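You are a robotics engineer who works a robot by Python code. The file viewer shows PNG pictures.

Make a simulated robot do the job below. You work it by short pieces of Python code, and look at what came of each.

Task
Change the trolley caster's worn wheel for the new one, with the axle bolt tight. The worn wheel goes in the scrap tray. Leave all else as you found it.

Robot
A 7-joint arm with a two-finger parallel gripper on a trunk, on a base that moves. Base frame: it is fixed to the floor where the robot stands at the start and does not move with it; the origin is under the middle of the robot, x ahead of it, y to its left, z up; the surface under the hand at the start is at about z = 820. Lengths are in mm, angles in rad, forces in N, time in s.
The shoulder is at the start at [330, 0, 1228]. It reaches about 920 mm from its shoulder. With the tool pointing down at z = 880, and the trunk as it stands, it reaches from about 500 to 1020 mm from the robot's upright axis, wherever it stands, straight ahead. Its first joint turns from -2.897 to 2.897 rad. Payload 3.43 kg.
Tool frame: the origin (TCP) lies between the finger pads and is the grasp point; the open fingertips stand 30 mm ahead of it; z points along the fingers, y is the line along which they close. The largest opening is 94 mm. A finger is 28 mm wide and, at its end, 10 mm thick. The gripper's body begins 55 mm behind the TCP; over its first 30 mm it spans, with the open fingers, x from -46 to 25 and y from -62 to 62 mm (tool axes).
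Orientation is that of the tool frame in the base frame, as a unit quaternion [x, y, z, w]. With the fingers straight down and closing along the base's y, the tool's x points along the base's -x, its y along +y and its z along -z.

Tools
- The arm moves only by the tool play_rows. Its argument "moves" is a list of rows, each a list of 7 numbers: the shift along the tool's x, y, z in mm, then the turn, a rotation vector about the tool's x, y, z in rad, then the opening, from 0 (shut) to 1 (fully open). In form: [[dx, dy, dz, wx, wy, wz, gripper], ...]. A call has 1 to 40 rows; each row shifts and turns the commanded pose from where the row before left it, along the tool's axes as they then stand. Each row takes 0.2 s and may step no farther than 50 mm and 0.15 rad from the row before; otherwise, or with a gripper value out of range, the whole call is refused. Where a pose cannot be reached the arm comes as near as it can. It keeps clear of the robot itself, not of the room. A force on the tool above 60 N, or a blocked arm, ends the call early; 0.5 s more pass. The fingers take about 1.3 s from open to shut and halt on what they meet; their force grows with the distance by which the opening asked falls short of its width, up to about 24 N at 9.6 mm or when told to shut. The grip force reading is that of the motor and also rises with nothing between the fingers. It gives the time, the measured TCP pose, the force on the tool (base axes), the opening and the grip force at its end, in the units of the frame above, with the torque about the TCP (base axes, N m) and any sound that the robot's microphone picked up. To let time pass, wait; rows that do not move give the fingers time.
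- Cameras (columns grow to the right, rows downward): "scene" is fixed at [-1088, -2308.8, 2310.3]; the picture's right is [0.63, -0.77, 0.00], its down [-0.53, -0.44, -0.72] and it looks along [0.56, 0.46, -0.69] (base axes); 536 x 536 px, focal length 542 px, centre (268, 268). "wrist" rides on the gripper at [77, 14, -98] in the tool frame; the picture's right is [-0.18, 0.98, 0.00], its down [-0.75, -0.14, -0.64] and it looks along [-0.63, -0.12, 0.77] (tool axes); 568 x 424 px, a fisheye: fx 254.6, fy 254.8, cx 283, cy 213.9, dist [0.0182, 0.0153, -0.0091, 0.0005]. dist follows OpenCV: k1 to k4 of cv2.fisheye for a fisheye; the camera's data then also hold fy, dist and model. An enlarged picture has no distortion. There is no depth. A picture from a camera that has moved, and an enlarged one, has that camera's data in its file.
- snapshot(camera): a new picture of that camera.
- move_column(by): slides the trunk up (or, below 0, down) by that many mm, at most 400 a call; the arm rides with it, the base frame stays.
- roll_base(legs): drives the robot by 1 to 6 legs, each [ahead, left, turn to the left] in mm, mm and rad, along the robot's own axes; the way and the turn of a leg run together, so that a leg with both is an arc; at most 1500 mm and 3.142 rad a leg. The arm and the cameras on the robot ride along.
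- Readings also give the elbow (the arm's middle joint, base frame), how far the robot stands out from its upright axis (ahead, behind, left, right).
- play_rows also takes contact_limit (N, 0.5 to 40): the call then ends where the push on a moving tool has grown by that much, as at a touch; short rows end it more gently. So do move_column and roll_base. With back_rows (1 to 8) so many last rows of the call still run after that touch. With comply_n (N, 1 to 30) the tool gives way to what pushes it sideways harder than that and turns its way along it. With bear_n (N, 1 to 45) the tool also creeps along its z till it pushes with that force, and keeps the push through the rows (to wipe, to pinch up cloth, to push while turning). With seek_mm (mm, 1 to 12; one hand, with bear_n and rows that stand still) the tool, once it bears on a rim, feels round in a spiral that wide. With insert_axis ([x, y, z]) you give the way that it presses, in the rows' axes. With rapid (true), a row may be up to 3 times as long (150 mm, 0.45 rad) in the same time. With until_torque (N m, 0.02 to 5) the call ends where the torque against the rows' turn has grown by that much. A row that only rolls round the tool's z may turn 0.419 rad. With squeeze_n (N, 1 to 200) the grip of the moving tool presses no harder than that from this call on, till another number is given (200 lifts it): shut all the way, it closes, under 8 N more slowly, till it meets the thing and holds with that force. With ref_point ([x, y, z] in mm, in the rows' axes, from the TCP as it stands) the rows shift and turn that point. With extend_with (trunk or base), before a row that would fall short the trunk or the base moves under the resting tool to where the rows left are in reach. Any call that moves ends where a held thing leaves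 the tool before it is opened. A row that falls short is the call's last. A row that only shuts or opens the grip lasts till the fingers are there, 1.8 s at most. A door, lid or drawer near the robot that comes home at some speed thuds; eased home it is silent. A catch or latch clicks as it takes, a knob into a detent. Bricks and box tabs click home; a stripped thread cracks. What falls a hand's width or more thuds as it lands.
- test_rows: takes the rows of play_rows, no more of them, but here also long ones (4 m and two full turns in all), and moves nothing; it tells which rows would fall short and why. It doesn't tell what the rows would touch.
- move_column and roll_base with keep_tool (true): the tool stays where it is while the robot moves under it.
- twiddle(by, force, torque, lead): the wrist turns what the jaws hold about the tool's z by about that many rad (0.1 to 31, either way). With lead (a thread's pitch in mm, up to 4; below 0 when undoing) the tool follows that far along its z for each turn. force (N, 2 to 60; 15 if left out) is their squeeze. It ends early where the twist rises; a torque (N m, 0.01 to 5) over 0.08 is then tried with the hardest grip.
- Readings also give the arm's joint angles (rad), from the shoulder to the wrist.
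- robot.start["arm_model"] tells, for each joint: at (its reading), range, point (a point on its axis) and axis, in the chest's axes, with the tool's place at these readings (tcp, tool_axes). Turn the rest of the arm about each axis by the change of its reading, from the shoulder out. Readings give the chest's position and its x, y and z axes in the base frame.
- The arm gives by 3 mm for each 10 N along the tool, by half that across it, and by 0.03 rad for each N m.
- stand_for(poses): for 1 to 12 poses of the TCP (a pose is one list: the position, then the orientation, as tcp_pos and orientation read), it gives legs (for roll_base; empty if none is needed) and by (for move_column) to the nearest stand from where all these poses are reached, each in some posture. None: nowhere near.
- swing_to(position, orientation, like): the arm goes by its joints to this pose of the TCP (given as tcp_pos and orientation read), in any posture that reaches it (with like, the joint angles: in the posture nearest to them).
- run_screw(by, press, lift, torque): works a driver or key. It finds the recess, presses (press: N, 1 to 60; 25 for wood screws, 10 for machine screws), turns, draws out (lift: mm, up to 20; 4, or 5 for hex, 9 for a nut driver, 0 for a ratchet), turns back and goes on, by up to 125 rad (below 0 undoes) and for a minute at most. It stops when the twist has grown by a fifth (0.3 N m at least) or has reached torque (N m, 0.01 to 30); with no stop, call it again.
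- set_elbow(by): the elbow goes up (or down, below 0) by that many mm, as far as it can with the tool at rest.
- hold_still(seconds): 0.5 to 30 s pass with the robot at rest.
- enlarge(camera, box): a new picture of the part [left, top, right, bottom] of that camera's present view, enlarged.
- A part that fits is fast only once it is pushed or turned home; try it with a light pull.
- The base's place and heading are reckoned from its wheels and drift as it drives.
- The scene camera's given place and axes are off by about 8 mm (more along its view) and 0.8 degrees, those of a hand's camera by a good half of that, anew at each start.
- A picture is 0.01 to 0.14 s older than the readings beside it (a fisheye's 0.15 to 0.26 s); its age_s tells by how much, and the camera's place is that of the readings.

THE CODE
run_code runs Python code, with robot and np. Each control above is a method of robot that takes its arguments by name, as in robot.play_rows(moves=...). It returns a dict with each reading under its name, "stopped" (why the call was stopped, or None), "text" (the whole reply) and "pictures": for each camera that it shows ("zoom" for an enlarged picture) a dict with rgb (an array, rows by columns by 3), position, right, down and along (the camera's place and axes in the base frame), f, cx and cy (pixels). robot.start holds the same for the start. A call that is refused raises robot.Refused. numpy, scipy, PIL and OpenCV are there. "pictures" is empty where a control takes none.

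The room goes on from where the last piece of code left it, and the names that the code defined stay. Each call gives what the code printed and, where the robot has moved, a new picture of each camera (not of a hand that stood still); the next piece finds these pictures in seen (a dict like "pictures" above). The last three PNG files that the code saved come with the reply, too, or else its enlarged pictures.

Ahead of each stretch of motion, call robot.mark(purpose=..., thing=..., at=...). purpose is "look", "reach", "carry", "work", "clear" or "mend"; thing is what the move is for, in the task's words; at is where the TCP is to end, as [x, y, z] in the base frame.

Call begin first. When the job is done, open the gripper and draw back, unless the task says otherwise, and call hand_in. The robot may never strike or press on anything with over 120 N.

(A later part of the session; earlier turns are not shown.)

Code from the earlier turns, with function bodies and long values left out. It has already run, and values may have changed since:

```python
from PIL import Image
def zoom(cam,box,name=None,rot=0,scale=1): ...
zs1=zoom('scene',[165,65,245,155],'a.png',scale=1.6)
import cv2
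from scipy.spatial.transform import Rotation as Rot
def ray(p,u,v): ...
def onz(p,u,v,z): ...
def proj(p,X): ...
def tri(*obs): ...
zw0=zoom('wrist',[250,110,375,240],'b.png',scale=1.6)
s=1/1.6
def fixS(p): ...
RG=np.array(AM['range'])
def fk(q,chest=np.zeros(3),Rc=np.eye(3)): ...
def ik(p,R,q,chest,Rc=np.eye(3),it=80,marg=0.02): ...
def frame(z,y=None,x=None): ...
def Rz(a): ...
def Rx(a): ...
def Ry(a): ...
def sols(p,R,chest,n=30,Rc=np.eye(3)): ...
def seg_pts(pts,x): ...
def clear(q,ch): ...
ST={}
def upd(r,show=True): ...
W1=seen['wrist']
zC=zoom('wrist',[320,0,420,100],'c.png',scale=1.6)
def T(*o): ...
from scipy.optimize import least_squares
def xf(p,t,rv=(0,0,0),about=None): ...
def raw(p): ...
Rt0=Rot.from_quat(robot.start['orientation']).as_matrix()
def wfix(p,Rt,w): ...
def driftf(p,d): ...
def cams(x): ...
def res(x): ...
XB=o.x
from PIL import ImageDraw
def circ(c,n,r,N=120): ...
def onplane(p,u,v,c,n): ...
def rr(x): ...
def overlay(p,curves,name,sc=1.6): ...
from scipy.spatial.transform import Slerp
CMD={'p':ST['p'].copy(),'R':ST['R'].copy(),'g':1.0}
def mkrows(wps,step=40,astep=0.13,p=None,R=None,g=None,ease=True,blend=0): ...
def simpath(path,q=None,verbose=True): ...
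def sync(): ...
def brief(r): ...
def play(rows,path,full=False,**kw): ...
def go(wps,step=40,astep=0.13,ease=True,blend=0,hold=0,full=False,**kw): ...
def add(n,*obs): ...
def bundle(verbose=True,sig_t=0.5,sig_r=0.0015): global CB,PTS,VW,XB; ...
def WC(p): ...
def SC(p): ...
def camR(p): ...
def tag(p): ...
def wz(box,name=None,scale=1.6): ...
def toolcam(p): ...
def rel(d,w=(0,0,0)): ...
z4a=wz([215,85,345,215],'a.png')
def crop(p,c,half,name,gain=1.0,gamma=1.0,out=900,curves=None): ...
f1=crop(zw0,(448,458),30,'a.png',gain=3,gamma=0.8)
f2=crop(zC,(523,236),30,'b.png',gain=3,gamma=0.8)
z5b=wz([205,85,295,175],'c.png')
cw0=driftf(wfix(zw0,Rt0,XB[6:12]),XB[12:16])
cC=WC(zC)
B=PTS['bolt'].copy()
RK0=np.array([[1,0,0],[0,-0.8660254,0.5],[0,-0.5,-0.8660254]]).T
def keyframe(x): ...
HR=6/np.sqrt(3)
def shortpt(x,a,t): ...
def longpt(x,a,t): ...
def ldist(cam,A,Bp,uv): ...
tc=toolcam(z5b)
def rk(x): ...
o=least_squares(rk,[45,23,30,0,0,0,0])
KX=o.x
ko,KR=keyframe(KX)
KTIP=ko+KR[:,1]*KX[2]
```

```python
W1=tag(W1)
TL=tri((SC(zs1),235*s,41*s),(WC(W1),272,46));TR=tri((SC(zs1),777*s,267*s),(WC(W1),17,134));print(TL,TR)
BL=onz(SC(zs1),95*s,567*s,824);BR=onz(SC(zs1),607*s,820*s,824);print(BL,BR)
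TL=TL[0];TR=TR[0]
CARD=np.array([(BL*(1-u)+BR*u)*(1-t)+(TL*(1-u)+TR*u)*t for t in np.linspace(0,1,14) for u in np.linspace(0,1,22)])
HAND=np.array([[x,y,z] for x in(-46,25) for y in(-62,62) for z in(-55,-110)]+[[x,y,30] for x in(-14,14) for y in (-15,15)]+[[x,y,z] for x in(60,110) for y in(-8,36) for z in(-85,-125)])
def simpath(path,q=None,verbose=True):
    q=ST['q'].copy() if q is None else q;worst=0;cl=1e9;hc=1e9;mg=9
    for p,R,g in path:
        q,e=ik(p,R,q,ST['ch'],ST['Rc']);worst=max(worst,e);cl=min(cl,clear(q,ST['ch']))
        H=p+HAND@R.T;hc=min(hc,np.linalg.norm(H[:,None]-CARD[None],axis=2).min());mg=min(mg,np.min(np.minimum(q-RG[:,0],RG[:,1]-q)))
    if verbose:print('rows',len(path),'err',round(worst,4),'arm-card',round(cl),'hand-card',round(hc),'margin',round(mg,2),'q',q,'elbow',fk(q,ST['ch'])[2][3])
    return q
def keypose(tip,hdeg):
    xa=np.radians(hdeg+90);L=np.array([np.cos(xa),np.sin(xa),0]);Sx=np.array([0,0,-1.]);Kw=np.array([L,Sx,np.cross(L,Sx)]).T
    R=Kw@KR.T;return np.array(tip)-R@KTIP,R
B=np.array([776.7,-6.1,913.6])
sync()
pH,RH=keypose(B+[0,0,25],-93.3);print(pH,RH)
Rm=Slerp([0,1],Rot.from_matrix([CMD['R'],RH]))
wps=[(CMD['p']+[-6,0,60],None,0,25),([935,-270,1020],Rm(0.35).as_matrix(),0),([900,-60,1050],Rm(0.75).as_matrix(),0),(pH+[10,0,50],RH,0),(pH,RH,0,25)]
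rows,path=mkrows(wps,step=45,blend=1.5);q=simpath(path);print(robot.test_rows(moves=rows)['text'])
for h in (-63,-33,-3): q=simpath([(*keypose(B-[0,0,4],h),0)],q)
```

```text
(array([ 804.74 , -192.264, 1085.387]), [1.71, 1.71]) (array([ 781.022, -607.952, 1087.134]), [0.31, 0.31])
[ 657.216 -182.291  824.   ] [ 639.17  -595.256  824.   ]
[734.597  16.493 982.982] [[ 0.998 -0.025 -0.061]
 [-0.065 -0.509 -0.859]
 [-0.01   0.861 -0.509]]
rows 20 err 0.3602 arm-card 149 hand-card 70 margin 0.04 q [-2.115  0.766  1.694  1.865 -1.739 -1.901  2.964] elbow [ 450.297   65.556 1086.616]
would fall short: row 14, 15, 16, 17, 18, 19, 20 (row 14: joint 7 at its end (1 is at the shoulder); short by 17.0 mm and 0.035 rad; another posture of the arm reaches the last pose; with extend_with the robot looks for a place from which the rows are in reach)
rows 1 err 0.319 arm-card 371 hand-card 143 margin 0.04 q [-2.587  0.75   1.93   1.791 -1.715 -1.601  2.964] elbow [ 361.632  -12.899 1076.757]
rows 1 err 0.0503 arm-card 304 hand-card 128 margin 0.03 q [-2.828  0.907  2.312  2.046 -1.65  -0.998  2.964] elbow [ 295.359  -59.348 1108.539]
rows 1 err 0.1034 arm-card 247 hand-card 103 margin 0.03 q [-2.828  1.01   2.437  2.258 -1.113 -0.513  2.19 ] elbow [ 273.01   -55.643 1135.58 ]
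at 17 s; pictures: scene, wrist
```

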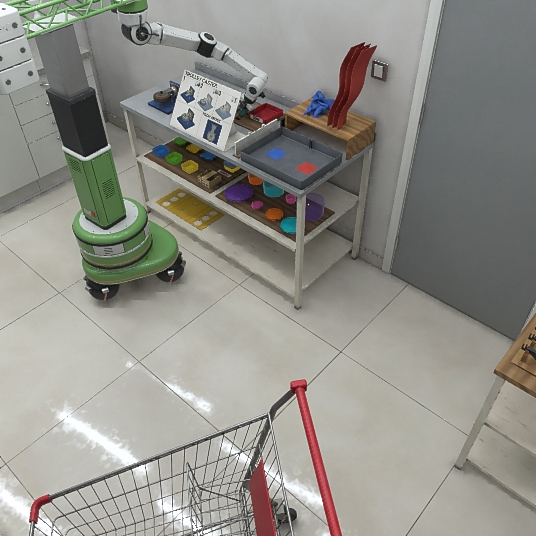

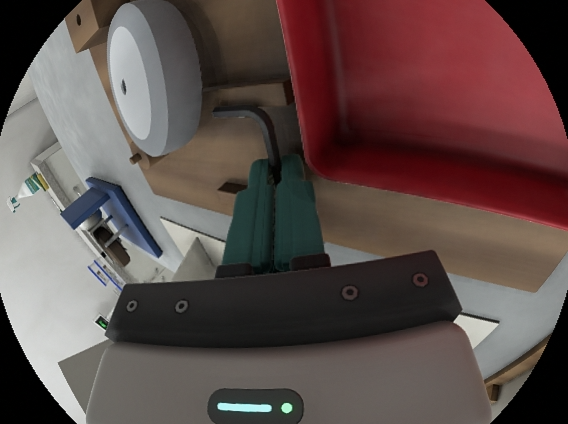

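```python
def margin(q):return np.min(np.minimum(q-RG[:,0],RG[:,1]-q))
def ikc(p,R,q,ch,n=25,k=0.15):
    """ik with null-space push away from limits"""
    for i in range(n):
        q,e=ik(p,R,q,ch,ST['Rc'],it=15)
        x,Rx_,pts,axs=fk(q,ch,ST['Rc']);J=np.vstack([np.cross(axs,x-pts).T/300,axs.T]);N=np.linalg.svd(J)[2][-1]
        g=1/(q-RG[:,0]+0.05)**2-1/(RG[:,1]-q+0.05)**2
        q=np.clip(q+N*np.clip(0.05*(N@g),-k,k),RG[:,0]+0.02,RG[:,1]-0.02)
    return ik(p,R,q,ch,ST['Rc'])
for dz in (0,):
  ch=ST['ch']+[0,0,dz]
  for h in (-153.3,-93.3,-33.3,26.7):
    p,R=keypose(B-[0,0,4],h);found=[]
    for q in sols(p,R,ch,n=24,Rc=ST['Rc']):
        q,e=ikc(p,R,q,ch,n=12)
        if e<1e-3 and not any(np.abs(q-f).max()<0.5 for f in found):found.append(q)
    for q in found:print(dz,h,q,'m',round(margin(q),2),'cl',round(clear(q,ch)),'elbow',fk(q,ch)[2][3].round())
```

```text
0 -153.3 [-1.298  1.361  2.275  1.31  -2.005 -1.778 -1.998] m 0.23 cl 337 elbow [ 674.  166. 1256.]
0 -153.3 [-1.269  1.453  2.206  1.691  0.996  1.672  0.802] m 0.34 cl 333 elbow [ 688.  169. 1292.]
0 -153.3 [ 0.075  1.263 -2.174  1.325 -0.986  1.66   2.281] m 0.35 cl 167 elbow [ 898. -166. 1225.]
0 -153.3 [ 0.095  1.297 -2.005  1.685  2.191 -1.62  -0.491] m 0.39 cl 183 elbow [ 905. -170. 1242.]
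0 -93.3 [-1.982  1.152  2.137  1.568 -2.084 -1.494 -2.597] m 0.4 cl 373 elbow [ 447.  145. 1188.]
0 -93.3 [-0.358  1.42  -2.362  1.548 -1.288  1.731  1.944] m 0.2 cl 252 elbow [ 881.  -19. 1275.]
0 -93.3 [-1.965  1.245  2.034  1.93   0.994  1.392  0.218] m 0.53 cl 373 elbow [ 448.  162. 1223.]
0 -93.3 [ 1.054 -0.924 -1.228  1.547 -1.838 -1.747 -2.699] m 0.23 cl 370 elbow [ 438.   97. 1124.]
0 -93.3 [-0.346  1.46  -2.273  1.949  1.945 -1.695 -0.821] m 0.29 cl 263 elbow [ 885.  -20. 1292.]
0 -93.3 [ 1.025 -0.968 -1.288  1.949  1.198  1.698  0.07 ] m 0.18 cl 372 elbow [ 425.  104. 1138.]
0 -33.3 [-2.081  1.534  2.469  2.268  0.214  0.156  0.566] m 0.1 cl 309 elbow [ 390.  163. 1314.]
0 -33.3 [-2.561  1.223  2.413  2.415  1.573  0.552 -0.527] m 0.15 cl 309 elbow [ 280.   36. 1204.]
0 -33.3 [ 2.72   0.517  2.537  2.41   1.805  1.658 -0.407] m 0.03 cl 267 elbow [ 398. -216. 1019.]
0 -33.3 [-2.517  1.207  2.512  2.04  -2.108 -0.539 -2.982] m 0.02 cl 309 elbow [ 290.   44. 1197.]
0 -33.3 [-0.497  1.367 -2.437  2.027 -1.972  1.955  1.819] m 0.05 cl 260 elbow [ 853.   21. 1254.]
0 -33.3 [-0.086 -0.684 -0.749  2.412  1.739  1.386 -0.455] m 0.15 cl 300 elbow [ 335. -164. 1052.]
0 26.7 [-0.703 -0.844 -0.131  2.342 -0.671 -0.569  2.239] m 0.22 cl 159 elbow [ 354. -331. 1083.]
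0 26.7 [-0.047 -0.863  0.042  2.332 -2.406  0.595 -2.427] m 0.23 cl 159 elbow [ 293. -185. 1088.]
0 26.7 [-2.021 -1.062  0.156  2.3   -0.943 -1.304 -2.928] m 0.07 cl 108 elbow [ 688. -444. 1144.]
0 26.7 [-1.277 -0.926  0.416  2.546  2.767  0.843 -0.735] m 0.02 cl 159 elbow [ 485. -439. 1107.]
at 17 s; pictures: none, as the robot has not moved
```

```python
def jpath(qa,qb,n=20,show=True):
    out=[];cl=1e9;hc=1e9
    for t in np.linspace(0,1,n+1):
        q=qa+(qb-qa)*t;p,R,pts,_=fk(q,ST['ch'],ST['Rc']);H=p+HAND@R.T
        c1=clear(q,ST['ch']);c2=np.linalg.norm(H[:,None]-CARD[None],axis=2).min();cl=min(cl,c1);hc=min(hc,c2)
        out.append((p,R))
        if show and round(t*n)%2==0:print(round(t,2),p.round(),'z',R[:,2].round(2),'arm',round(c1),'hand',round(c2),'minz',round(H[:,2].min()),'maxx',round(H[:,0].max()))
    a=out[0][0];b=out[-1][0];u=(b-a)/np.linalg.norm(b-a)
    print('min arm',round(cl),'hand',round(hc),'dev',round(max(np.linalg.norm(np.cross(p-a,u)) for p,R in out)))
    return out
pE,RE=keypose(B+[0,0,70],-93.3)
qE,e=ikc(pE,RE,np.array([-1.965,1.245,2.034,1.93,0.994,1.392,0.218]),ST['ch']);print(qE,e,pE)
for lift in ([935,-455,960],[935,-400,1000]):
    qa,e=ik(np.array(lift,float),CMD['R'],ST['q'],ST['ch'],ST['Rc']);print(lift,qa,e)
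    jpath(qa,qE)
```

```text
[-1.974  1.402  1.958  2.065  0.845  1.364  0.16 ] 9.350361354956446e-05 [ 734.597   16.493 1027.982]
[935, -455, 960] [ 0.144  1.371  1.912  1.203 -1.379 -1.697  1.794] 5.850949990307748e-06
0.0 [ 935. -455.  960.] z [ 0.03  0.5  -0.86] arm 153 hand 99 minz 926 maxx 1043
0.1 [1024. -417.  935.] z [ 0.23  0.26 -0.94] arm 191 hand 157 minz 900 maxx 1116
0.2 [1100. -372.  936.] z [ 0.45  0.04 -0.89] arm 212 hand 212 minz 901 maxx 1165
0.3 [1152. -321.  956.] z [ 0.63 -0.17 -0.76] arm 208 hand 251 minz 920 maxx 1188
0.4 [1171. -268.  987.] z [ 0.73 -0.36 -0.58] arm 207 hand 266 minz 953 maxx 1204
0.5 [1157. -215. 1020.] z [ 0.74 -0.54 -0.41] arm 219 hand 239 minz 972 maxx 1189
0.6 [1110. -164. 1045.] z [ 0.66 -0.69 -0.28] arm 240 hand 197 minz 988 maxx 1143
0.7 [1038. -118. 1057.] z [ 0.52 -0.82 -0.24] arm 273 hand 171 minz 997 maxx 1086
0.8 [ 947.  -73. 1054.] z [ 0.34 -0.9  -0.28] arm 312 hand 153 minz 999 maxx 1020
0.9 [ 844.  -28. 1042.] z [ 0.15 -0.91 -0.38] arm 353 hand 137 minz 998 maxx 941
1.0 [ 735.   17. 1028.] z [-0.06 -0.86 -0.51] arm 373 hand 173 minz 1000 maxx 852
min arm 153 hand 99 dev 301
[935, -400, 1000] [-0.024  1.453  1.918  1.437 -1.402 -1.73   1.748] 1.7602855839730789e-06
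0.0 [ 935. -400. 1000.] z [ 0.03  0.5  -0.86] arm 168 hand 97 minz 966 maxx 1043
0.1 [1012. -370.  970.] z [ 0.23  0.26 -0.94] arm 190 hand 136 minz 935 maxx 1105
0.2 [1080. -334.  966.] z [ 0.44  0.02 -0.9 ] arm 203 hand 182 minz 932 maxx 1147
0.3 [1127. -292.  983.] z [ 0.62 -0.19 -0.76] arm 201 hand 217 minz 947 maxx 1165
0.4 [1145. -246. 1011.] z [ 0.72 -0.37 -0.58] arm 198 hand 233 minz 977 maxx 1178
0.5 [1131. -201. 1041.] z [ 0.74 -0.55 -0.4 ] arm 207 hand 215 minz 992 maxx 1163
0.6 [1088. -157. 1062.] z [ 0.66 -0.7  -0.28] arm 233 hand 181 minz 1004 maxx 1120
0.7 [1020. -115. 1070.] z [ 0.52 -0.82 -0.23] arm 269 hand 160 minz 1009 maxx 1068
0.8 [ 935.  -74. 1063.] z [ 0.34 -0.9  -0.27] arm 310 hand 149 minz 1007 maxx 1008
0.9 [ 838.  -30. 1046.] z [ 0.15 -0.91 -0.38] arm 351 hand 133 minz 1002 maxx 935
1.0 [ 735.   17. 1028.] z [-0.06 -0.86 -0.51] arm 373 hand 173 minz 1000 maxx 852
min arm 168 hand 97 dev 265
at 17 s; pictures: none, as the robot has not moved
```

```python
from scipy.interpolate import PchipInterpolator
def flip_path(qa,qb,P,tw,n):
    """P: list of (t,pos); tw: wrist progress as function of t"""
    ts=[a for a,b in P];F=PchipInterpolator(ts,np.array([b for a,b in P],float));out=[];Q=[];q=qa.copy()
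    for t in np.linspace(0,1,n+1)[1:]:
        ref=qa+(qb-qa)*t;w=tw(t);q[4:]=qa[4:]+(qb[4:]-qa[4:])*w
        def f(y):
            qq=np.r_[y,q[4:]];return np.r_[(fk(qq,ST['ch'],ST['Rc'])[0]-F(t))/1.0,(y-ref[:4])*[1,1,3,1]]
        q[:4]=least_squares(f,q[:4],bounds=(RG[:4,0]+0.05,RG[:4,1]-0.05)).x
        p,R,_,_=fk(q,ST['ch'],ST['Rc']);out.append((p,R));Q.append(q.copy())
    return out,np.array(Q)
p1=CMD['p']+[-6,3,70]
qa,e=ik(p1,CMD['R'],ST['q'],ST['ch'],ST['Rc'])
pE,RE=keypose(B+[0,0,45],-93.3)
qE,e=ikc(pE,RE,qE,ST['ch'])
out,Q=flip_path(qa,qE,[(0,p1),(0.3,[1000,-370,990]),(0.6,[990,-190,1035]),(0.85,[850,-30,1045]),(1,pE)],lambda t:t,20)
for (p,R),q in zip(out,Q):print(p.round(),R[:,2].round(2),R[:,0].round(2),q.round(2))
wps=[(p1,None,0,25)]+[(p,R,0) for p,R in out[:-1]]+[(pE,RE,0)]
rows,path=mkrows(wps,step=45,astep=0.14);q=simpath(path);print(robot.test_rows(moves=rows)['text'])
```

```text
[ 955. -451.  946.] [ 0.16  0.33 -0.93] [ 0.98 -0.12  0.13] [ 0.04  1.38  1.93  1.36 -1.25 -1.51  1.74]
[ 969. -439.  955.] [ 0.26  0.16 -0.95] [ 0.96 -0.11  0.25] [-0.1   1.42  1.93  1.54 -1.14 -1.36  1.66]
[ 982. -424.  964.] [ 0.34 -0.02 -0.94] [ 0.94 -0.06  0.34] [-0.23  1.44  1.93  1.68 -1.02 -1.21  1.58]
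[ 991. -408.  973.] [ 0.39 -0.18 -0.9 ] [0.92 0.02 0.4 ] [-0.37  1.44  1.94  1.79 -0.91 -1.06  1.5 ]
[ 998. -390.  982.] [ 0.44 -0.32 -0.84] [0.9  0.12 0.43] [-0.51  1.43  1.94  1.88 -0.8  -0.91  1.41]
[1000. -370.  990.] [ 0.48 -0.45 -0.76] [0.88 0.22 0.42] [-0.64  1.41  1.96  1.95 -0.69 -0.76  1.33]
[1000. -347.  999.] [ 0.51 -0.55 -0.66] [0.86 0.31 0.4 ] [-0.78  1.39  1.98  2.   -0.57 -0.61  1.25]
[ 999. -319. 1008.] [ 0.54 -0.62 -0.56] [0.84 0.39 0.38] [-0.92  1.37  2.    2.04 -0.46 -0.45  1.17]
[ 997. -288. 1016.] [ 0.57 -0.68 -0.46] [0.82 0.45 0.36] [-1.05  1.36  2.02  2.06 -0.35 -0.3   1.09]
[ 995. -255. 1024.] [ 0.59 -0.72 -0.38] [0.81 0.48 0.35] [-1.16  1.36  2.04  2.06 -0.24 -0.15  1.  ]
[ 993. -222. 1031.] [ 0.59 -0.75 -0.31] [0.8  0.49 0.35] [-1.25  1.36  2.05  2.04 -0.12 -0.    0.92]
[ 990. -190. 1035.] [ 0.57 -0.78 -0.26] [0.81 0.48 0.35] [-1.33  1.36  2.05  2.01 -0.01  0.15  0.84]
[ 979. -157. 1038.] [ 0.54 -0.81 -0.23] [0.82 0.44 0.36] [-1.42  1.36  2.05  1.99  0.1   0.3   0.76]
[ 954. -121. 1041.] [ 0.49 -0.84 -0.23] [0.85 0.4  0.36] [-1.51  1.38  2.04  1.99  0.21  0.45  0.68]
[ 921.  -86. 1043.] [ 0.43 -0.86 -0.26] [0.88 0.33 0.35] [-1.62  1.41  2.04  2.    0.33  0.6   0.6 ]
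[ 885.  -55. 1044.] [ 0.36 -0.88 -0.31] [0.91 0.25 0.32] [-1.71  1.43  2.02  2.01  0.44  0.76  0.51]
[ 850.  -30. 1045.] [ 0.26 -0.89 -0.38] [0.95 0.15 0.28] [-1.78  1.45  2.    2.02  0.55  0.91  0.43]
[ 815.  -11. 1039.] [ 0.14 -0.89 -0.44] [0.98 0.05 0.21] [-1.83  1.45  1.98  2.03  0.66  1.06  0.35]
[ 776.    5. 1023.] [ 0.03 -0.87 -0.49] [ 0.99 -0.02  0.11] [-1.89  1.42  1.99  2.03  0.78  1.21  0.27]
[ 735.   16. 1003.] [-0.06 -0.86 -0.51] [ 1.   -0.06 -0.01] [-1.96  1.36  2.    2.02  0.89  1.36  0.19]
rows 27 err 0.0001 arm-card 88 hand-card 83 margin 0.02 q [-1.447  1.821  2.545  1.895  0.145  0.991  0.88 ] elbow [ 616.071  190.813 1419.072]
every row is in reach
at 17 s; pictures: scene, wrist
```

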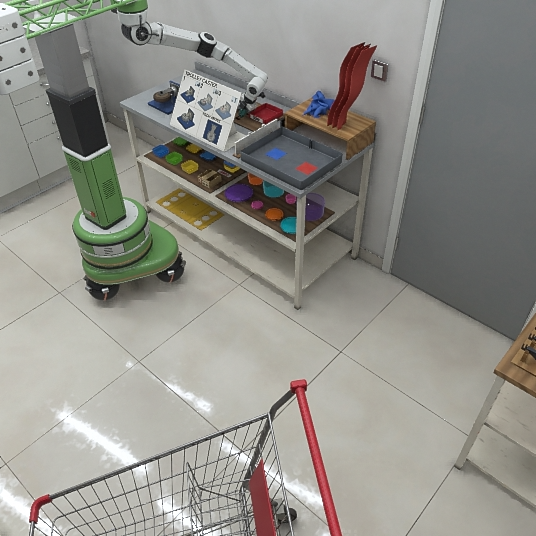

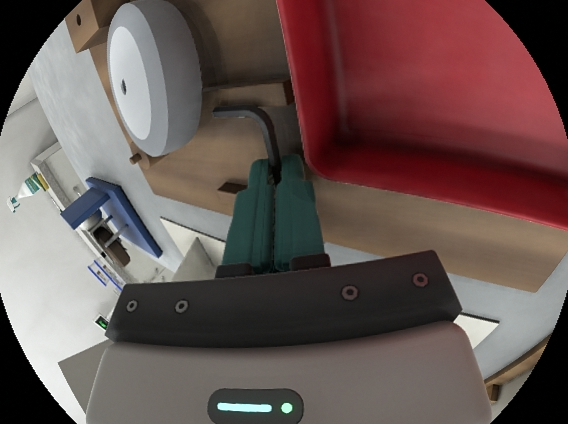

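```python
out,Q=flip_path(qa,qE,[(0,p1),(0.3,[1005,-375,1040]),(0.58,[1010,-210,1120]),(0.85,[850,-25,1080]),(1,pE)],lambda t:t,20)
print([round(clear(q,ST['ch'])) for q in Q]);print(Q[::3].round(2))
wps=[(p1,None,0,25)]+[(p,R,0) for p,R in out[:-1]]+[(pE,RE,0)]
rows,path=mkrows(wps,step=45,astep=0.14)
q=ST['q'].copy()
for pp in path:
    q=simpath([pp],q,False);print(pp[0].round(),q.round(2),round(clear(q,ST['ch'])),fk(q,ST['ch'])[2][3].round())
print(robot.test_rows(moves=rows)['text'])
r2,p2=mkrows([(*keypose(B-[0,0,4],-93.3),0)]+[(*keypose(B-[0,0,4],h),0) for h in (-75,-55,-33,-20)],step=50,astep=0.15,p=pE,R=RE,g=0,ease=False)
print(len(rows)+len(r2),robot.test_rows(moves=(rows+r2)[:40])['text'])
```

```text
[144, 144, 147, 149, 148, 143, 137, 132, 136, 153, 177, 205, 235, 267, 301, 332, 355, 370, 373, 373]
[[ 0.03  1.4   1.92  1.38 -1.25 -1.51  1.74]
 [-0.37  1.53  1.93  1.86 -0.91 -1.06  1.5 ]
 [-0.76  1.54  1.93  2.08 -0.57 -0.61  1.25]
 [-1.12  1.54  1.93  2.15 -0.24 -0.15  1.  ]
 [-1.39  1.53  1.93  2.08  0.1   0.3   0.76]
 [-1.7   1.55  1.94  2.09  0.44  0.76  0.51]
 [-1.88  1.46  1.97  2.05  0.78  1.21  0.27]]
[ 944. -462.  879.] [ 0.24  1.24  1.94  0.95 -1.32 -1.58  1.89] 152 [ 878. -287. 1223.]
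[ 942. -461.  903.] [ 0.21  1.28  1.94  1.03 -1.34 -1.62  1.86] 152 [ 886. -279. 1238.]
[ 940. -460.  928.] [ 0.18  1.32  1.93  1.1  -1.35 -1.65  1.83] 150 [ 894. -271. 1252.]
[ 945. -457.  943.] [ 0.12  1.36  1.92  1.23 -1.32 -1.61  1.79] 148 [ 903. -250. 1267.]
[ 954. -453.  954.] [ 0.04  1.4   1.92  1.37 -1.25 -1.52  1.75] 144 [ 912. -222. 1281.]
[ 963. -446.  965.] [-0.04  1.43  1.92  1.5  -1.18 -1.43  1.7 ] 144 [ 917. -190. 1293.]
[ 973. -438.  977.] [-0.13  1.46  1.91  1.62 -1.1  -1.34  1.65] 145 [ 919. -157. 1303.]
[ 982. -429.  989.] [-0.23  1.47  1.9   1.72 -1.02 -1.25  1.6 ] 147 [ 916. -121. 1309.]
[ 990. -417. 1001.] [-0.34  1.48  1.89  1.82 -0.94 -1.15  1.56] 149 [ 909.  -83. 1311.]
[ 996. -405. 1014.] [-0.45  1.47  1.87  1.9  -0.85 -1.05  1.53] 149 [ 897.  -44. 1309.]
[1002. -391. 1027.] [-0.56  1.45  1.86  1.96 -0.78 -0.95  1.5 ] 147 [ 880.   -6. 1303.]
[1005. -375. 1040.] [-0.68  1.43  1.85  2.02 -0.72 -0.83  1.49] 143 [ 857.   31. 1294.]
[1006. -356. 1055.] [-0.81  1.4   1.85  2.06 -0.68 -0.69  1.5 ] 138 [ 828.   67. 1286.]
[1008. -331. 1073.] [-0.94  1.4   1.86  2.08 -0.67 -0.52  1.51] 133 [ 795.  100. 1283.]
[1009. -297. 1093.] [-1.06  1.43  1.89  2.09 -0.69 -0.3   1.53] 136 [ 759.  131. 1293.]
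[1010. -256. 1111.] [-1.15  1.51  1.95  2.06 -0.71 -0.04  1.53] 157 [ 732.  152. 1319.]
[1009. -213. 1119.] [-1.19  1.61  2.03  1.99 -0.7   0.22  1.49] 191 [ 718.  162. 1355.]
[ 997. -171. 1118.] [-1.23  1.69  2.11  1.94 -0.65  0.43  1.43] 225 [ 705.  168. 1382.]
[ 973. -134. 1113.] [-1.27  1.75  2.19  1.93 -0.59  0.56  1.38] 255 [ 688.  173. 1403.]
[ 945. -101. 1106.] [-1.31  1.81  2.25  1.92 -0.53  0.67  1.34] 284 [ 673.  175. 1422.]
[ 913.  -71. 1098.] [-1.34  1.87  2.32  1.92 -0.47  0.76  1.31] 311 [ 661.  175. 1441.]
[ 879.  -44. 1089.] [-1.34  1.92  2.4   1.91 -0.4   0.84  1.28] 337 [ 656.  172. 1458.]
[ 843.  -22. 1077.] [-1.32  1.97  2.49  1.91 -0.32  0.91  1.24] 358 [ 659.  167. 1472.]
[ 807.   -5. 1057.] [-1.37  1.94  2.49  1.92 -0.13  0.93  1.09] 371 [ 645.  174. 1463.]
[ 773.    8. 1032.] [-1.42  1.88  2.49  1.92  0.05  0.96  0.96] 373 [ 626.  184. 1443.]
[ 747.   14. 1012.] [-1.47  1.83  2.49  1.91  0.16  0.98  0.86] 373 [ 608.  192. 1422.]
[ 735.   16. 1003.] [-1.47  1.81  2.52  1.9   0.18  0.99  0.85] 373 [ 609.  193. 1416.]
would fall short: row 17, 18, 19, 20, 21, 22, 27 (row 17: joint 7 at its end (1 is at the shoulder); short by 14.0 mm and 0.017 rad; another posture of the arm reaches the last pose; with extend_with the robot looks for a place from which the rows are in reach)
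37 would fall short: row 17, 18, 19, 20, 21, 22, 27, 28, 37 (row 17: joint 7 at its end (1 is at the shoulder); short by 14.0 mm and 0.017 rad; another posture of the arm reaches the last pose; with extend_with the robot looks for a place from which the rows are in reach)
at 17 s; pictures: scene, wrist
```

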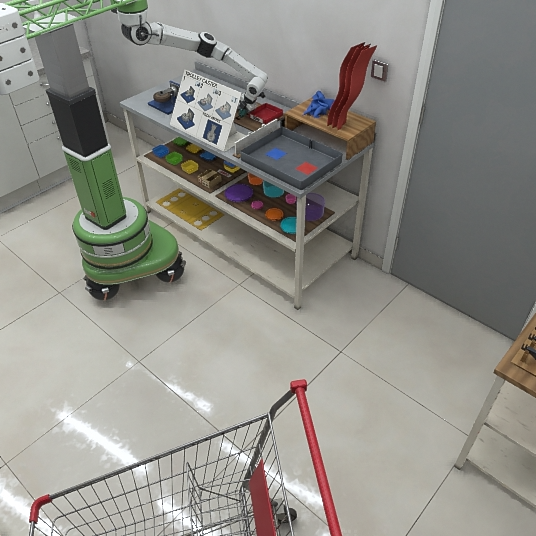

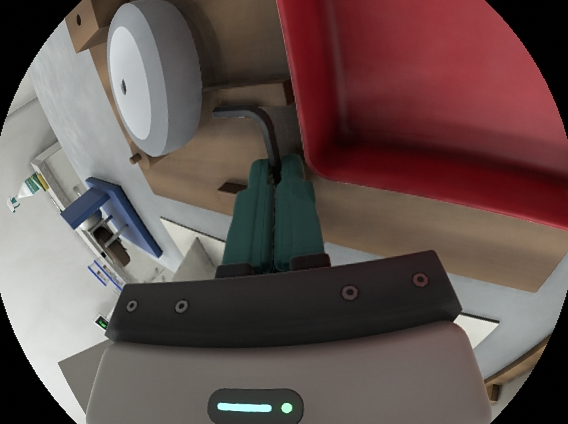

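```python
pE,RE=keypose(B+[0,0,50],-93.3)
qE,e=ikc(pE,RE,qE,ST['ch'])
jpath(Q[5],qE)
wps=[(p1,None,0,25)]+[(p,R,0) for p,R in out[:6]]
rows,path=mkrows(wps,step=45,astep=0.14);simpath(path);print(robot.test_rows(moves=rows)['text'],qE)
```

```text
0.0 [1005. -375. 1040.] z [ 0.51 -0.47 -0.72] arm 143 hand 113 minz 1004 maxx 1056
0.1 [1029. -349. 1055.] z [ 0.56 -0.58 -0.59] arm 143 hand 133 minz 1021 maxx 1072
0.2 [1040. -316. 1070.] z [ 0.58 -0.68 -0.46] arm 142 hand 141 minz 1027 maxx 1080
0.3 [1038. -279. 1083.] z [ 0.56 -0.75 -0.34] arm 152 hand 138 minz 1030 maxx 1079
0.4 [1023. -239. 1090.] z [ 0.51 -0.82 -0.26] arm 175 hand 124 minz 1031 maxx 1070
0.5 [ 997. -198. 1090.] z [ 0.44 -0.87 -0.22] arm 205 hand 116 minz 1028 maxx 1053
0.6 [ 960. -156. 1083.] z [ 0.36 -0.91 -0.22] arm 240 hand 102 minz 1021 maxx 1028
0.7 [ 914. -113. 1068.] z [ 0.26 -0.93 -0.26] arm 277 hand 111 minz 1010 maxx 995
0.8 [ 861.  -69. 1049.] z [ 0.16 -0.93 -0.34] arm 315 hand 105 minz 999 maxx 954
0.9 [ 801.  -26. 1028.] z [ 0.05 -0.9  -0.42] arm 353 hand 132 minz 988 maxx 906
1.0 [ 735.   16. 1008.] z [-0.06 -0.86 -0.51] arm 373 hand 172 minz 980 maxx 852
min arm 142 hand 102 dev 112
rows 13 err 0.0001 arm-card 143 hand-card 105 margin 0.36 q [-0.685  1.425  1.85   2.017 -0.72  -0.823  1.495] elbow [ 855.991   32.32  1293.249]
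every row is in reach [-1.966  1.369  1.988  2.032  0.88   1.36   0.18 ]
at 17 s; pictures: scene, wrist
```

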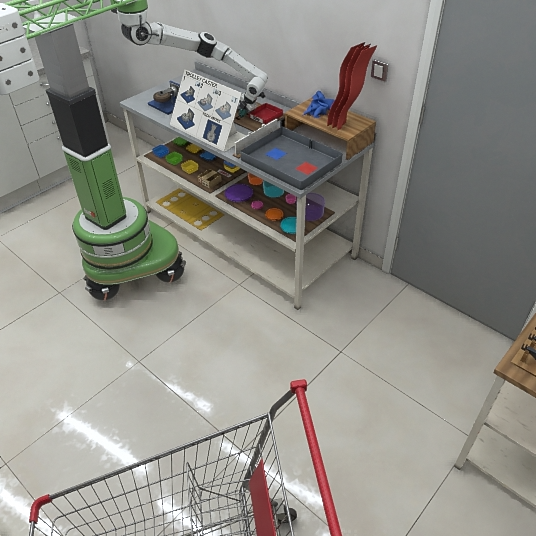

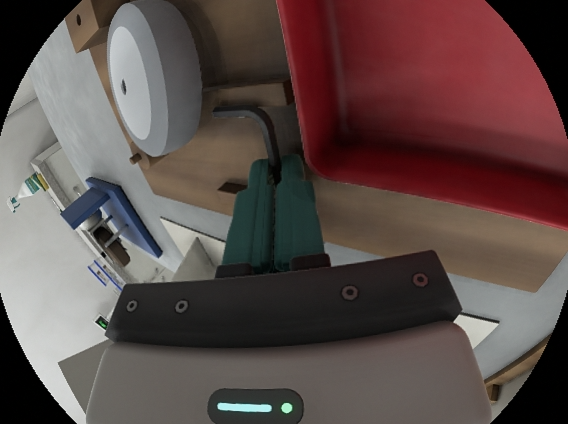

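```python
robot.mark(purpose='carry',thing='hex key',at=list(map(float,pE)))
VIA=(out[5][0].copy(),out[5][1].copy())
r=play(rows,path);QVIA=ST['q'].copy()
def jcheck(qa,qb):
    cl=1e9;hc=1e9;mx=0;mz=1e9
    for t in np.linspace(0,1,21):
        q=qa+(qb-qa)*t;p,R,pts,_=fk(q,ST['ch'],ST['Rc']);H=p+HAND@R.T
        cl=min(cl,clear(q,ST['ch']));hc=min(hc,np.linalg.norm(H[:,None]-CARD[None],axis=2).min());mx=max(mx,H[:,0].max());mz=min(mz,H[:,2].min())
    print('joint path: arm',round(cl),'hand',round(hc),'max x',round(mx),'min z',round(mz));return cl,hc,mx,mz
def swing(p,R,like):
    r=upd(robot.swing_to(position=list(map(float,p)),orientation=list(map(float,Rot.from_matrix(R).as_quat())),like=list(map(float,like))),False)
    CMD['p']=np.array(p,float);CMD['R']=R.copy();brief(r);return r
c=jcheck(ST['q'],qE)
if not r['stopped'] and c[0]>120 and c[1]>80:
    r=swing(pE,RE,qE)
    z6a=wz([150,20,310,180],'a.png')
```

```text
t 19.9 tcp [1003.6, -373.4, 1038.9] F [0.8, -0.1, 0.0] T [0.02, 0.02, 0.01] w 5.4 gf 24.2 | stop: None
   q [-0.684, 1.44, 1.859, 2.026, -0.714, -0.817, 1.471] elbow [856.0, 32.2, 1297.5] dp [-1.402  1.601 -1.098] dR [-0.004  0.001  0.001] {}
joint path: arm 140 hand 106 max x 1083 min z 979
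Traceback (most recent call last):
  File "code34", line 16, in <module>
    r=swing(pE,RE,qE)
  File "code34", line 12, in swing
    r=upd(robot.swing_to(position=list(map(float,p)),orientation=list(map(float,Rot.from_matrix(R).as_quat())),like=list(map(float,like))),False)
          ~~~~~~~~~~~~~~^^^^^^^^^^^^^^^^^^^^^^^^^^^^^^^^^^^^^^^^^^^^^^^^^^^^^^^^^^^^^^^^^^^^^^^^^^^^^^^^^^^^^^^^^^^^^^^^^^^^^^^^^^^^^^^^^^
Refused: it found no way there; nothing moved
at 20 s; pictures: scene, wrist
```

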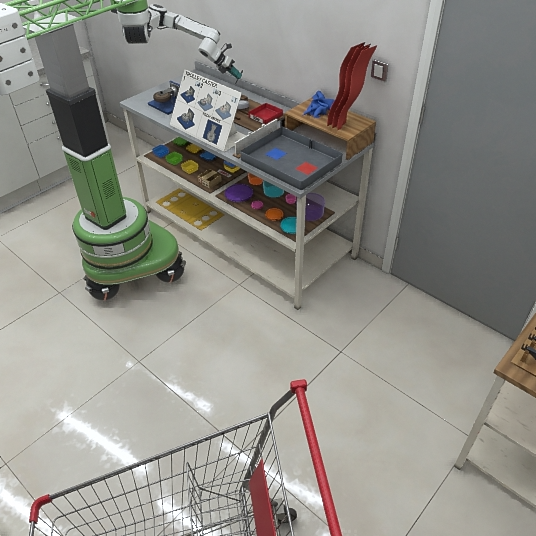

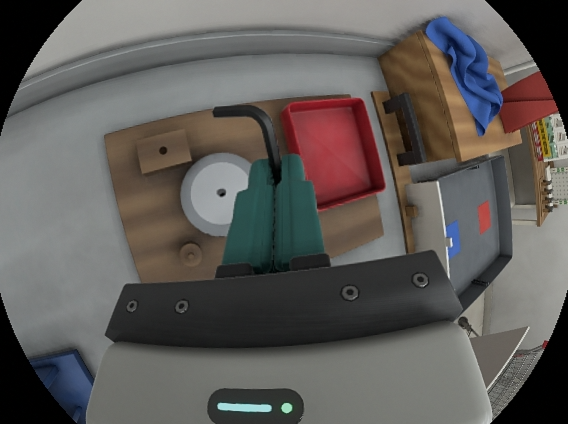

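```python
z6t=wz([270,85,400,215],'a.png');z6w=wz([125,120,275,270],'b.png')
sync();qa=ST['q'].copy();pa=CMD['p'].copy()
swingrows=lambda p,R:mkrows([(*keypose(B-[0,0,4],-93.3),0)]+[(*keypose(B-[0,0,4],h),0) for h in (-75,-55,-33,-25)],step=50,astep=0.15,p=p,R=R,g=0,ease=False)
def flip2(qa,qb,P,n,b5=0,b6=0):
    ts=[a for a,b in P];F=PchipInterpolator(ts,np.array([b for a,b in P],float));out=[];Q=[];q=qa.copy()
    for t in np.linspace(0,1,n+1)[1:]:
        ref=qa+(qb-qa)*t;q[4:]=ref[4:]+np.sin(np.pi*t)*np.array([b5,b6,-b5])
        def f(y):
            qq=np.r_[y,q[4:]];return np.r_[(fk(qq,ST['ch'],ST['Rc'])[0]-F(t))/1.0,(y-ref[:4])*[1,1,3,1]]
        q[:4]=least_squares(f,q[:4],bounds=(RG[:4,0]+0.05,RG[:4,1]-0.05)).x
        p,R,_,_=fk(q,ST['ch'],ST['Rc']);out.append((p,R));Q.append(q.copy())
    return out,np.array(Q)
CAND={}
for zm in (1050,1085):
  for b5 in (-0.3,0,0.3,0.6):
    o_,Q_=flip2(qa,qE,[(0,pa),(0.4,[1030,-220,zm]),(0.8,[860,-35,1055]),(1,pE)],14,b5)
    rows,path=mkrows([(p,R,0) for p,R in o_[:-1]]+[(pE,RE,0)],step=40,astep=0.13)
    r2,_=swingrows(pE,RE)
    CAND[zm,b5]=(rows,path)
    print(zm,b5,len(rows),min(round(clear(q,ST['ch'])) for q in Q_),robot.test_rows(moves=rows+r2)['text'][:150])
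```

```text
1050 -0.3 18 118 every row is in reach
1050 0 18 110 every row is in reach
1050 0.3 18 102 would fall short: row 10 (row 10: the arm would meet the robot's body; short by 19.0 mm and 0.035 rad; another posture of the arm reaches the last pos
1050 0.6 19 97 would fall short: row 11 (row 11: the arm would meet the robot's body; short by 36.0 mm and 0.087 rad; another posture of the arm reaches the last pos
1085 -0.3 18 133 every row is in reach
1085 0 17 124 would fall short: row 9 (row 9: the arm would meet the robot's body; short by 39.0 mm and 0.052 rad; another posture of the arm reaches the last pose;
1085 0.3 18 115 would fall short: row 8 (row 8: the arm would meet the robot's body; short by 28.0 mm and 0.052 rad; another posture of the arm reaches the last pose;
1085 0.6 18 107 would fall short: row 8 (row 8: the arm would meet the robot's body; short by 20.0 mm and 0.052 rad; another posture of the arm reaches the last pose;
at 20 s; pictures: scene, wrist, a.png, b.png
```

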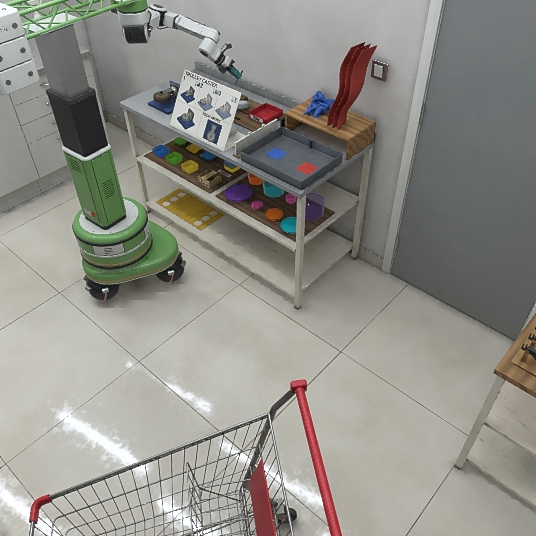

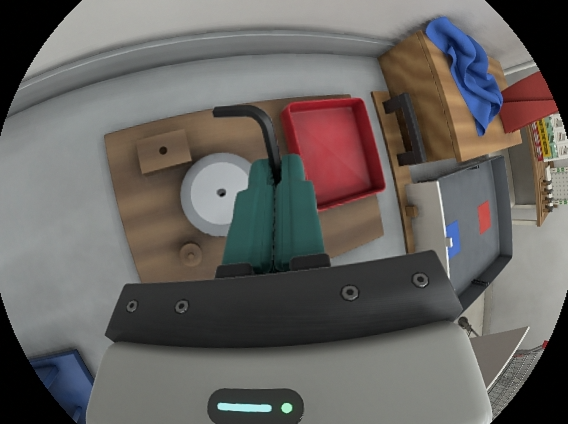

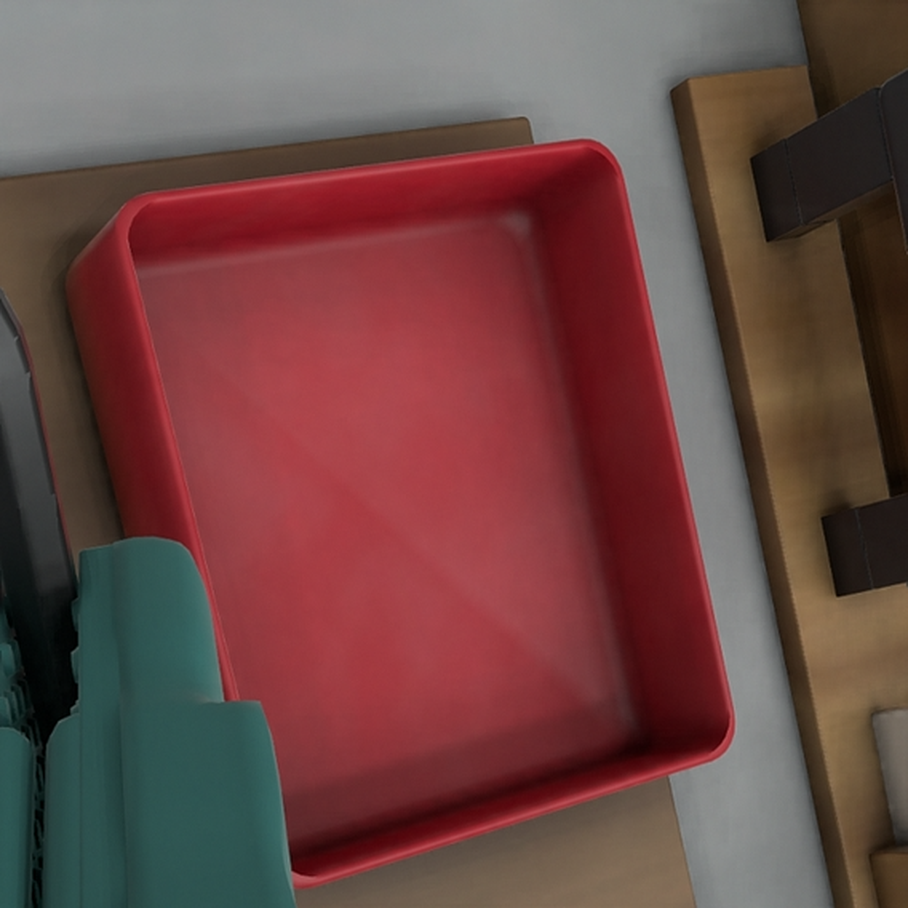

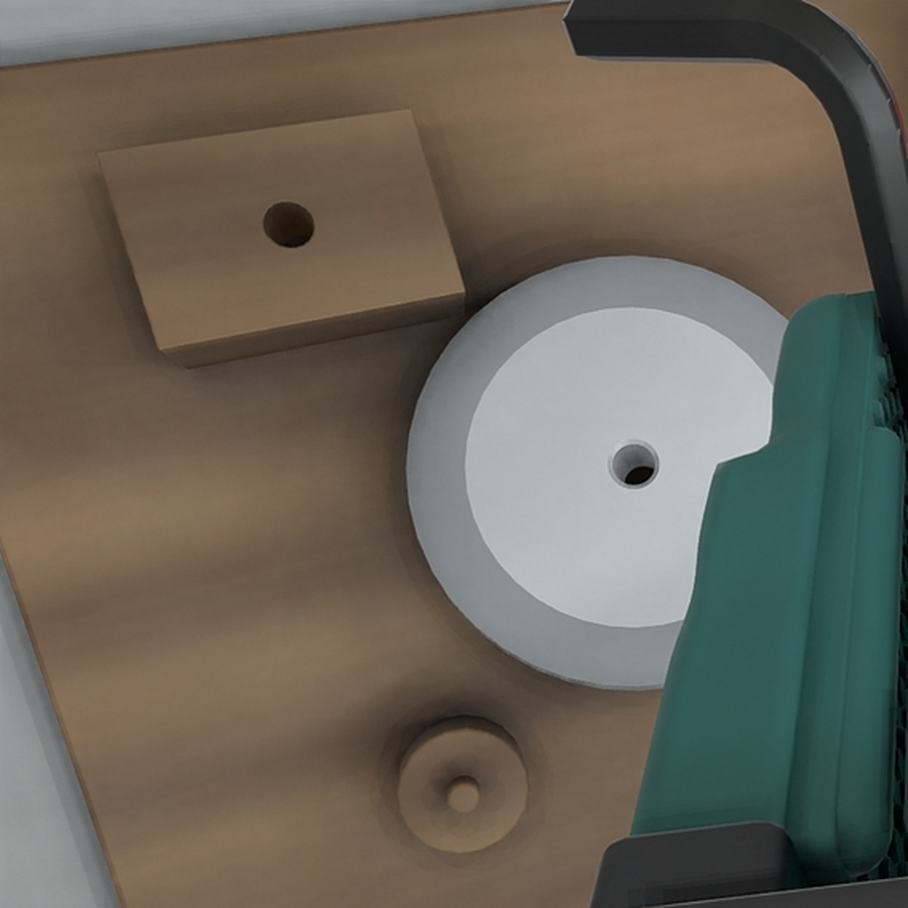

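```python
o_,Q_=flip2(qa,qE,[(0,pa),(0.4,[1030,-220,1070]),(0.8,[860,-35,1055]),(1,pE)],14,-0.3)
rows,path=mkrows([(p,R,0) for p,R in o_[:-1]]+[(pE,RE,0)],step=40,astep=0.13)
t=robot.test_rows(moves=rows+swingrows(pE,RE)[0])['text'];print(t)
FLIP=[(pa,CMD['R'].copy())]+o_
if t.startswith('every'):
    r=play(rows,path)
    z7a=wz([140,10,300,170],'a.png')
```

```text
every row is in reach
t 24.6 tcp [733.0, 16.2, 1010.5] F [0.6, -0.6, 1.2] T [0.01, -0.02, 0.0] w 5.4 gf 23.5 | stop: None
   q [-1.702, 1.705, 2.279, 1.991, 0.487, 1.063, 0.548] elbow [529.9, 199.2, 1381.6] dp [-1.597 -0.293  2.518] dR [ 0.002 -0.006  0.003] {}
at 25 s; pictures: scene, wrist, a.png
```

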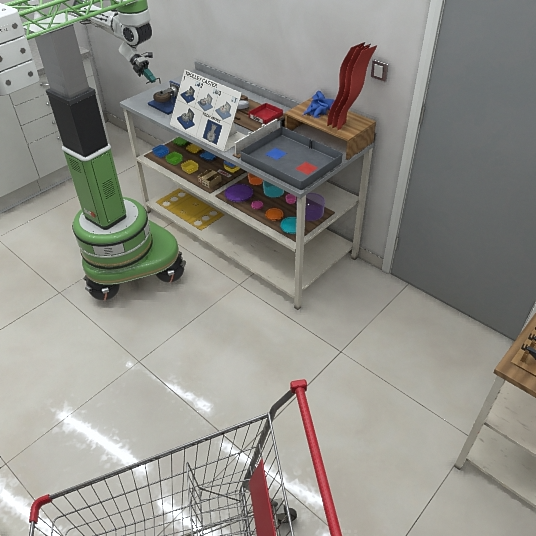

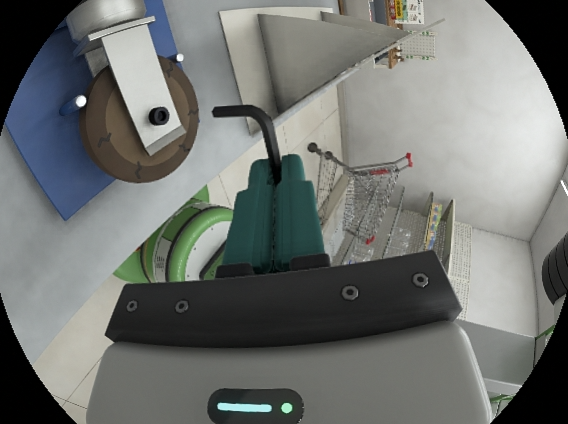

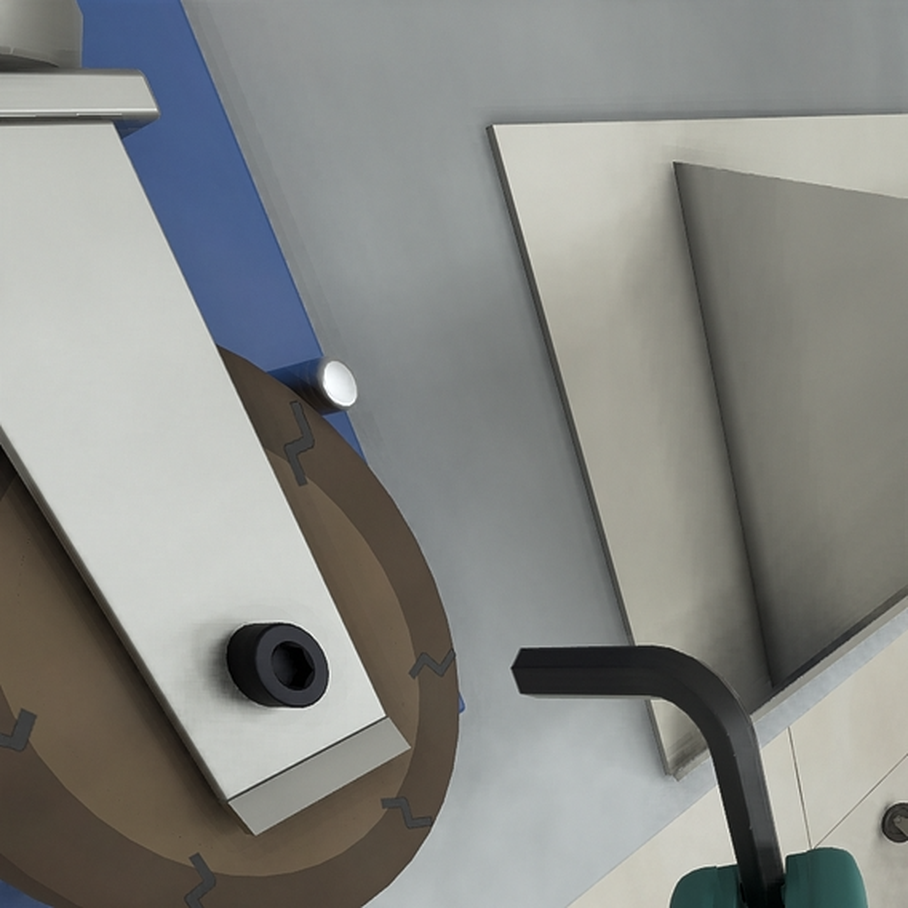

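```python
z7b=wz([140,85,235,145],'a.png');z7c=wz([50,20,200,190],'b.png')
s7=zoom('scene',[145,68,185,108],'c.png',scale=1.6)
add('bolt',(z7a,293,665));add('pinR',(z7a,339,383));add('forkR',(z7a,387,716));add('forkL',(z7a,226,801));add('forkBR',(z7a,115,123))
c7=wfix(z7a,z7a['Rt'],XB[6:12])
print(onz(c7,293*s,665*s,913.6),'tip',z7a['tcp']+z7a['Rt']@KTIP,z7a['tcp'])
print([proj(toolcam(z7a),shortpt(KX,a,KX[2]))*1.6 for a in (0,60,120)])
```

```text
[776.79   -3.052 913.6  ] tip [774.555  -5.387 965.912] [ 732.252   16.943 1010.237]
[array([521.858, 648.336]), array([511.927, 668.903]), array([520.92 , 693.982])]
at 25 s; pictures: a.png, b.png, c.png
```

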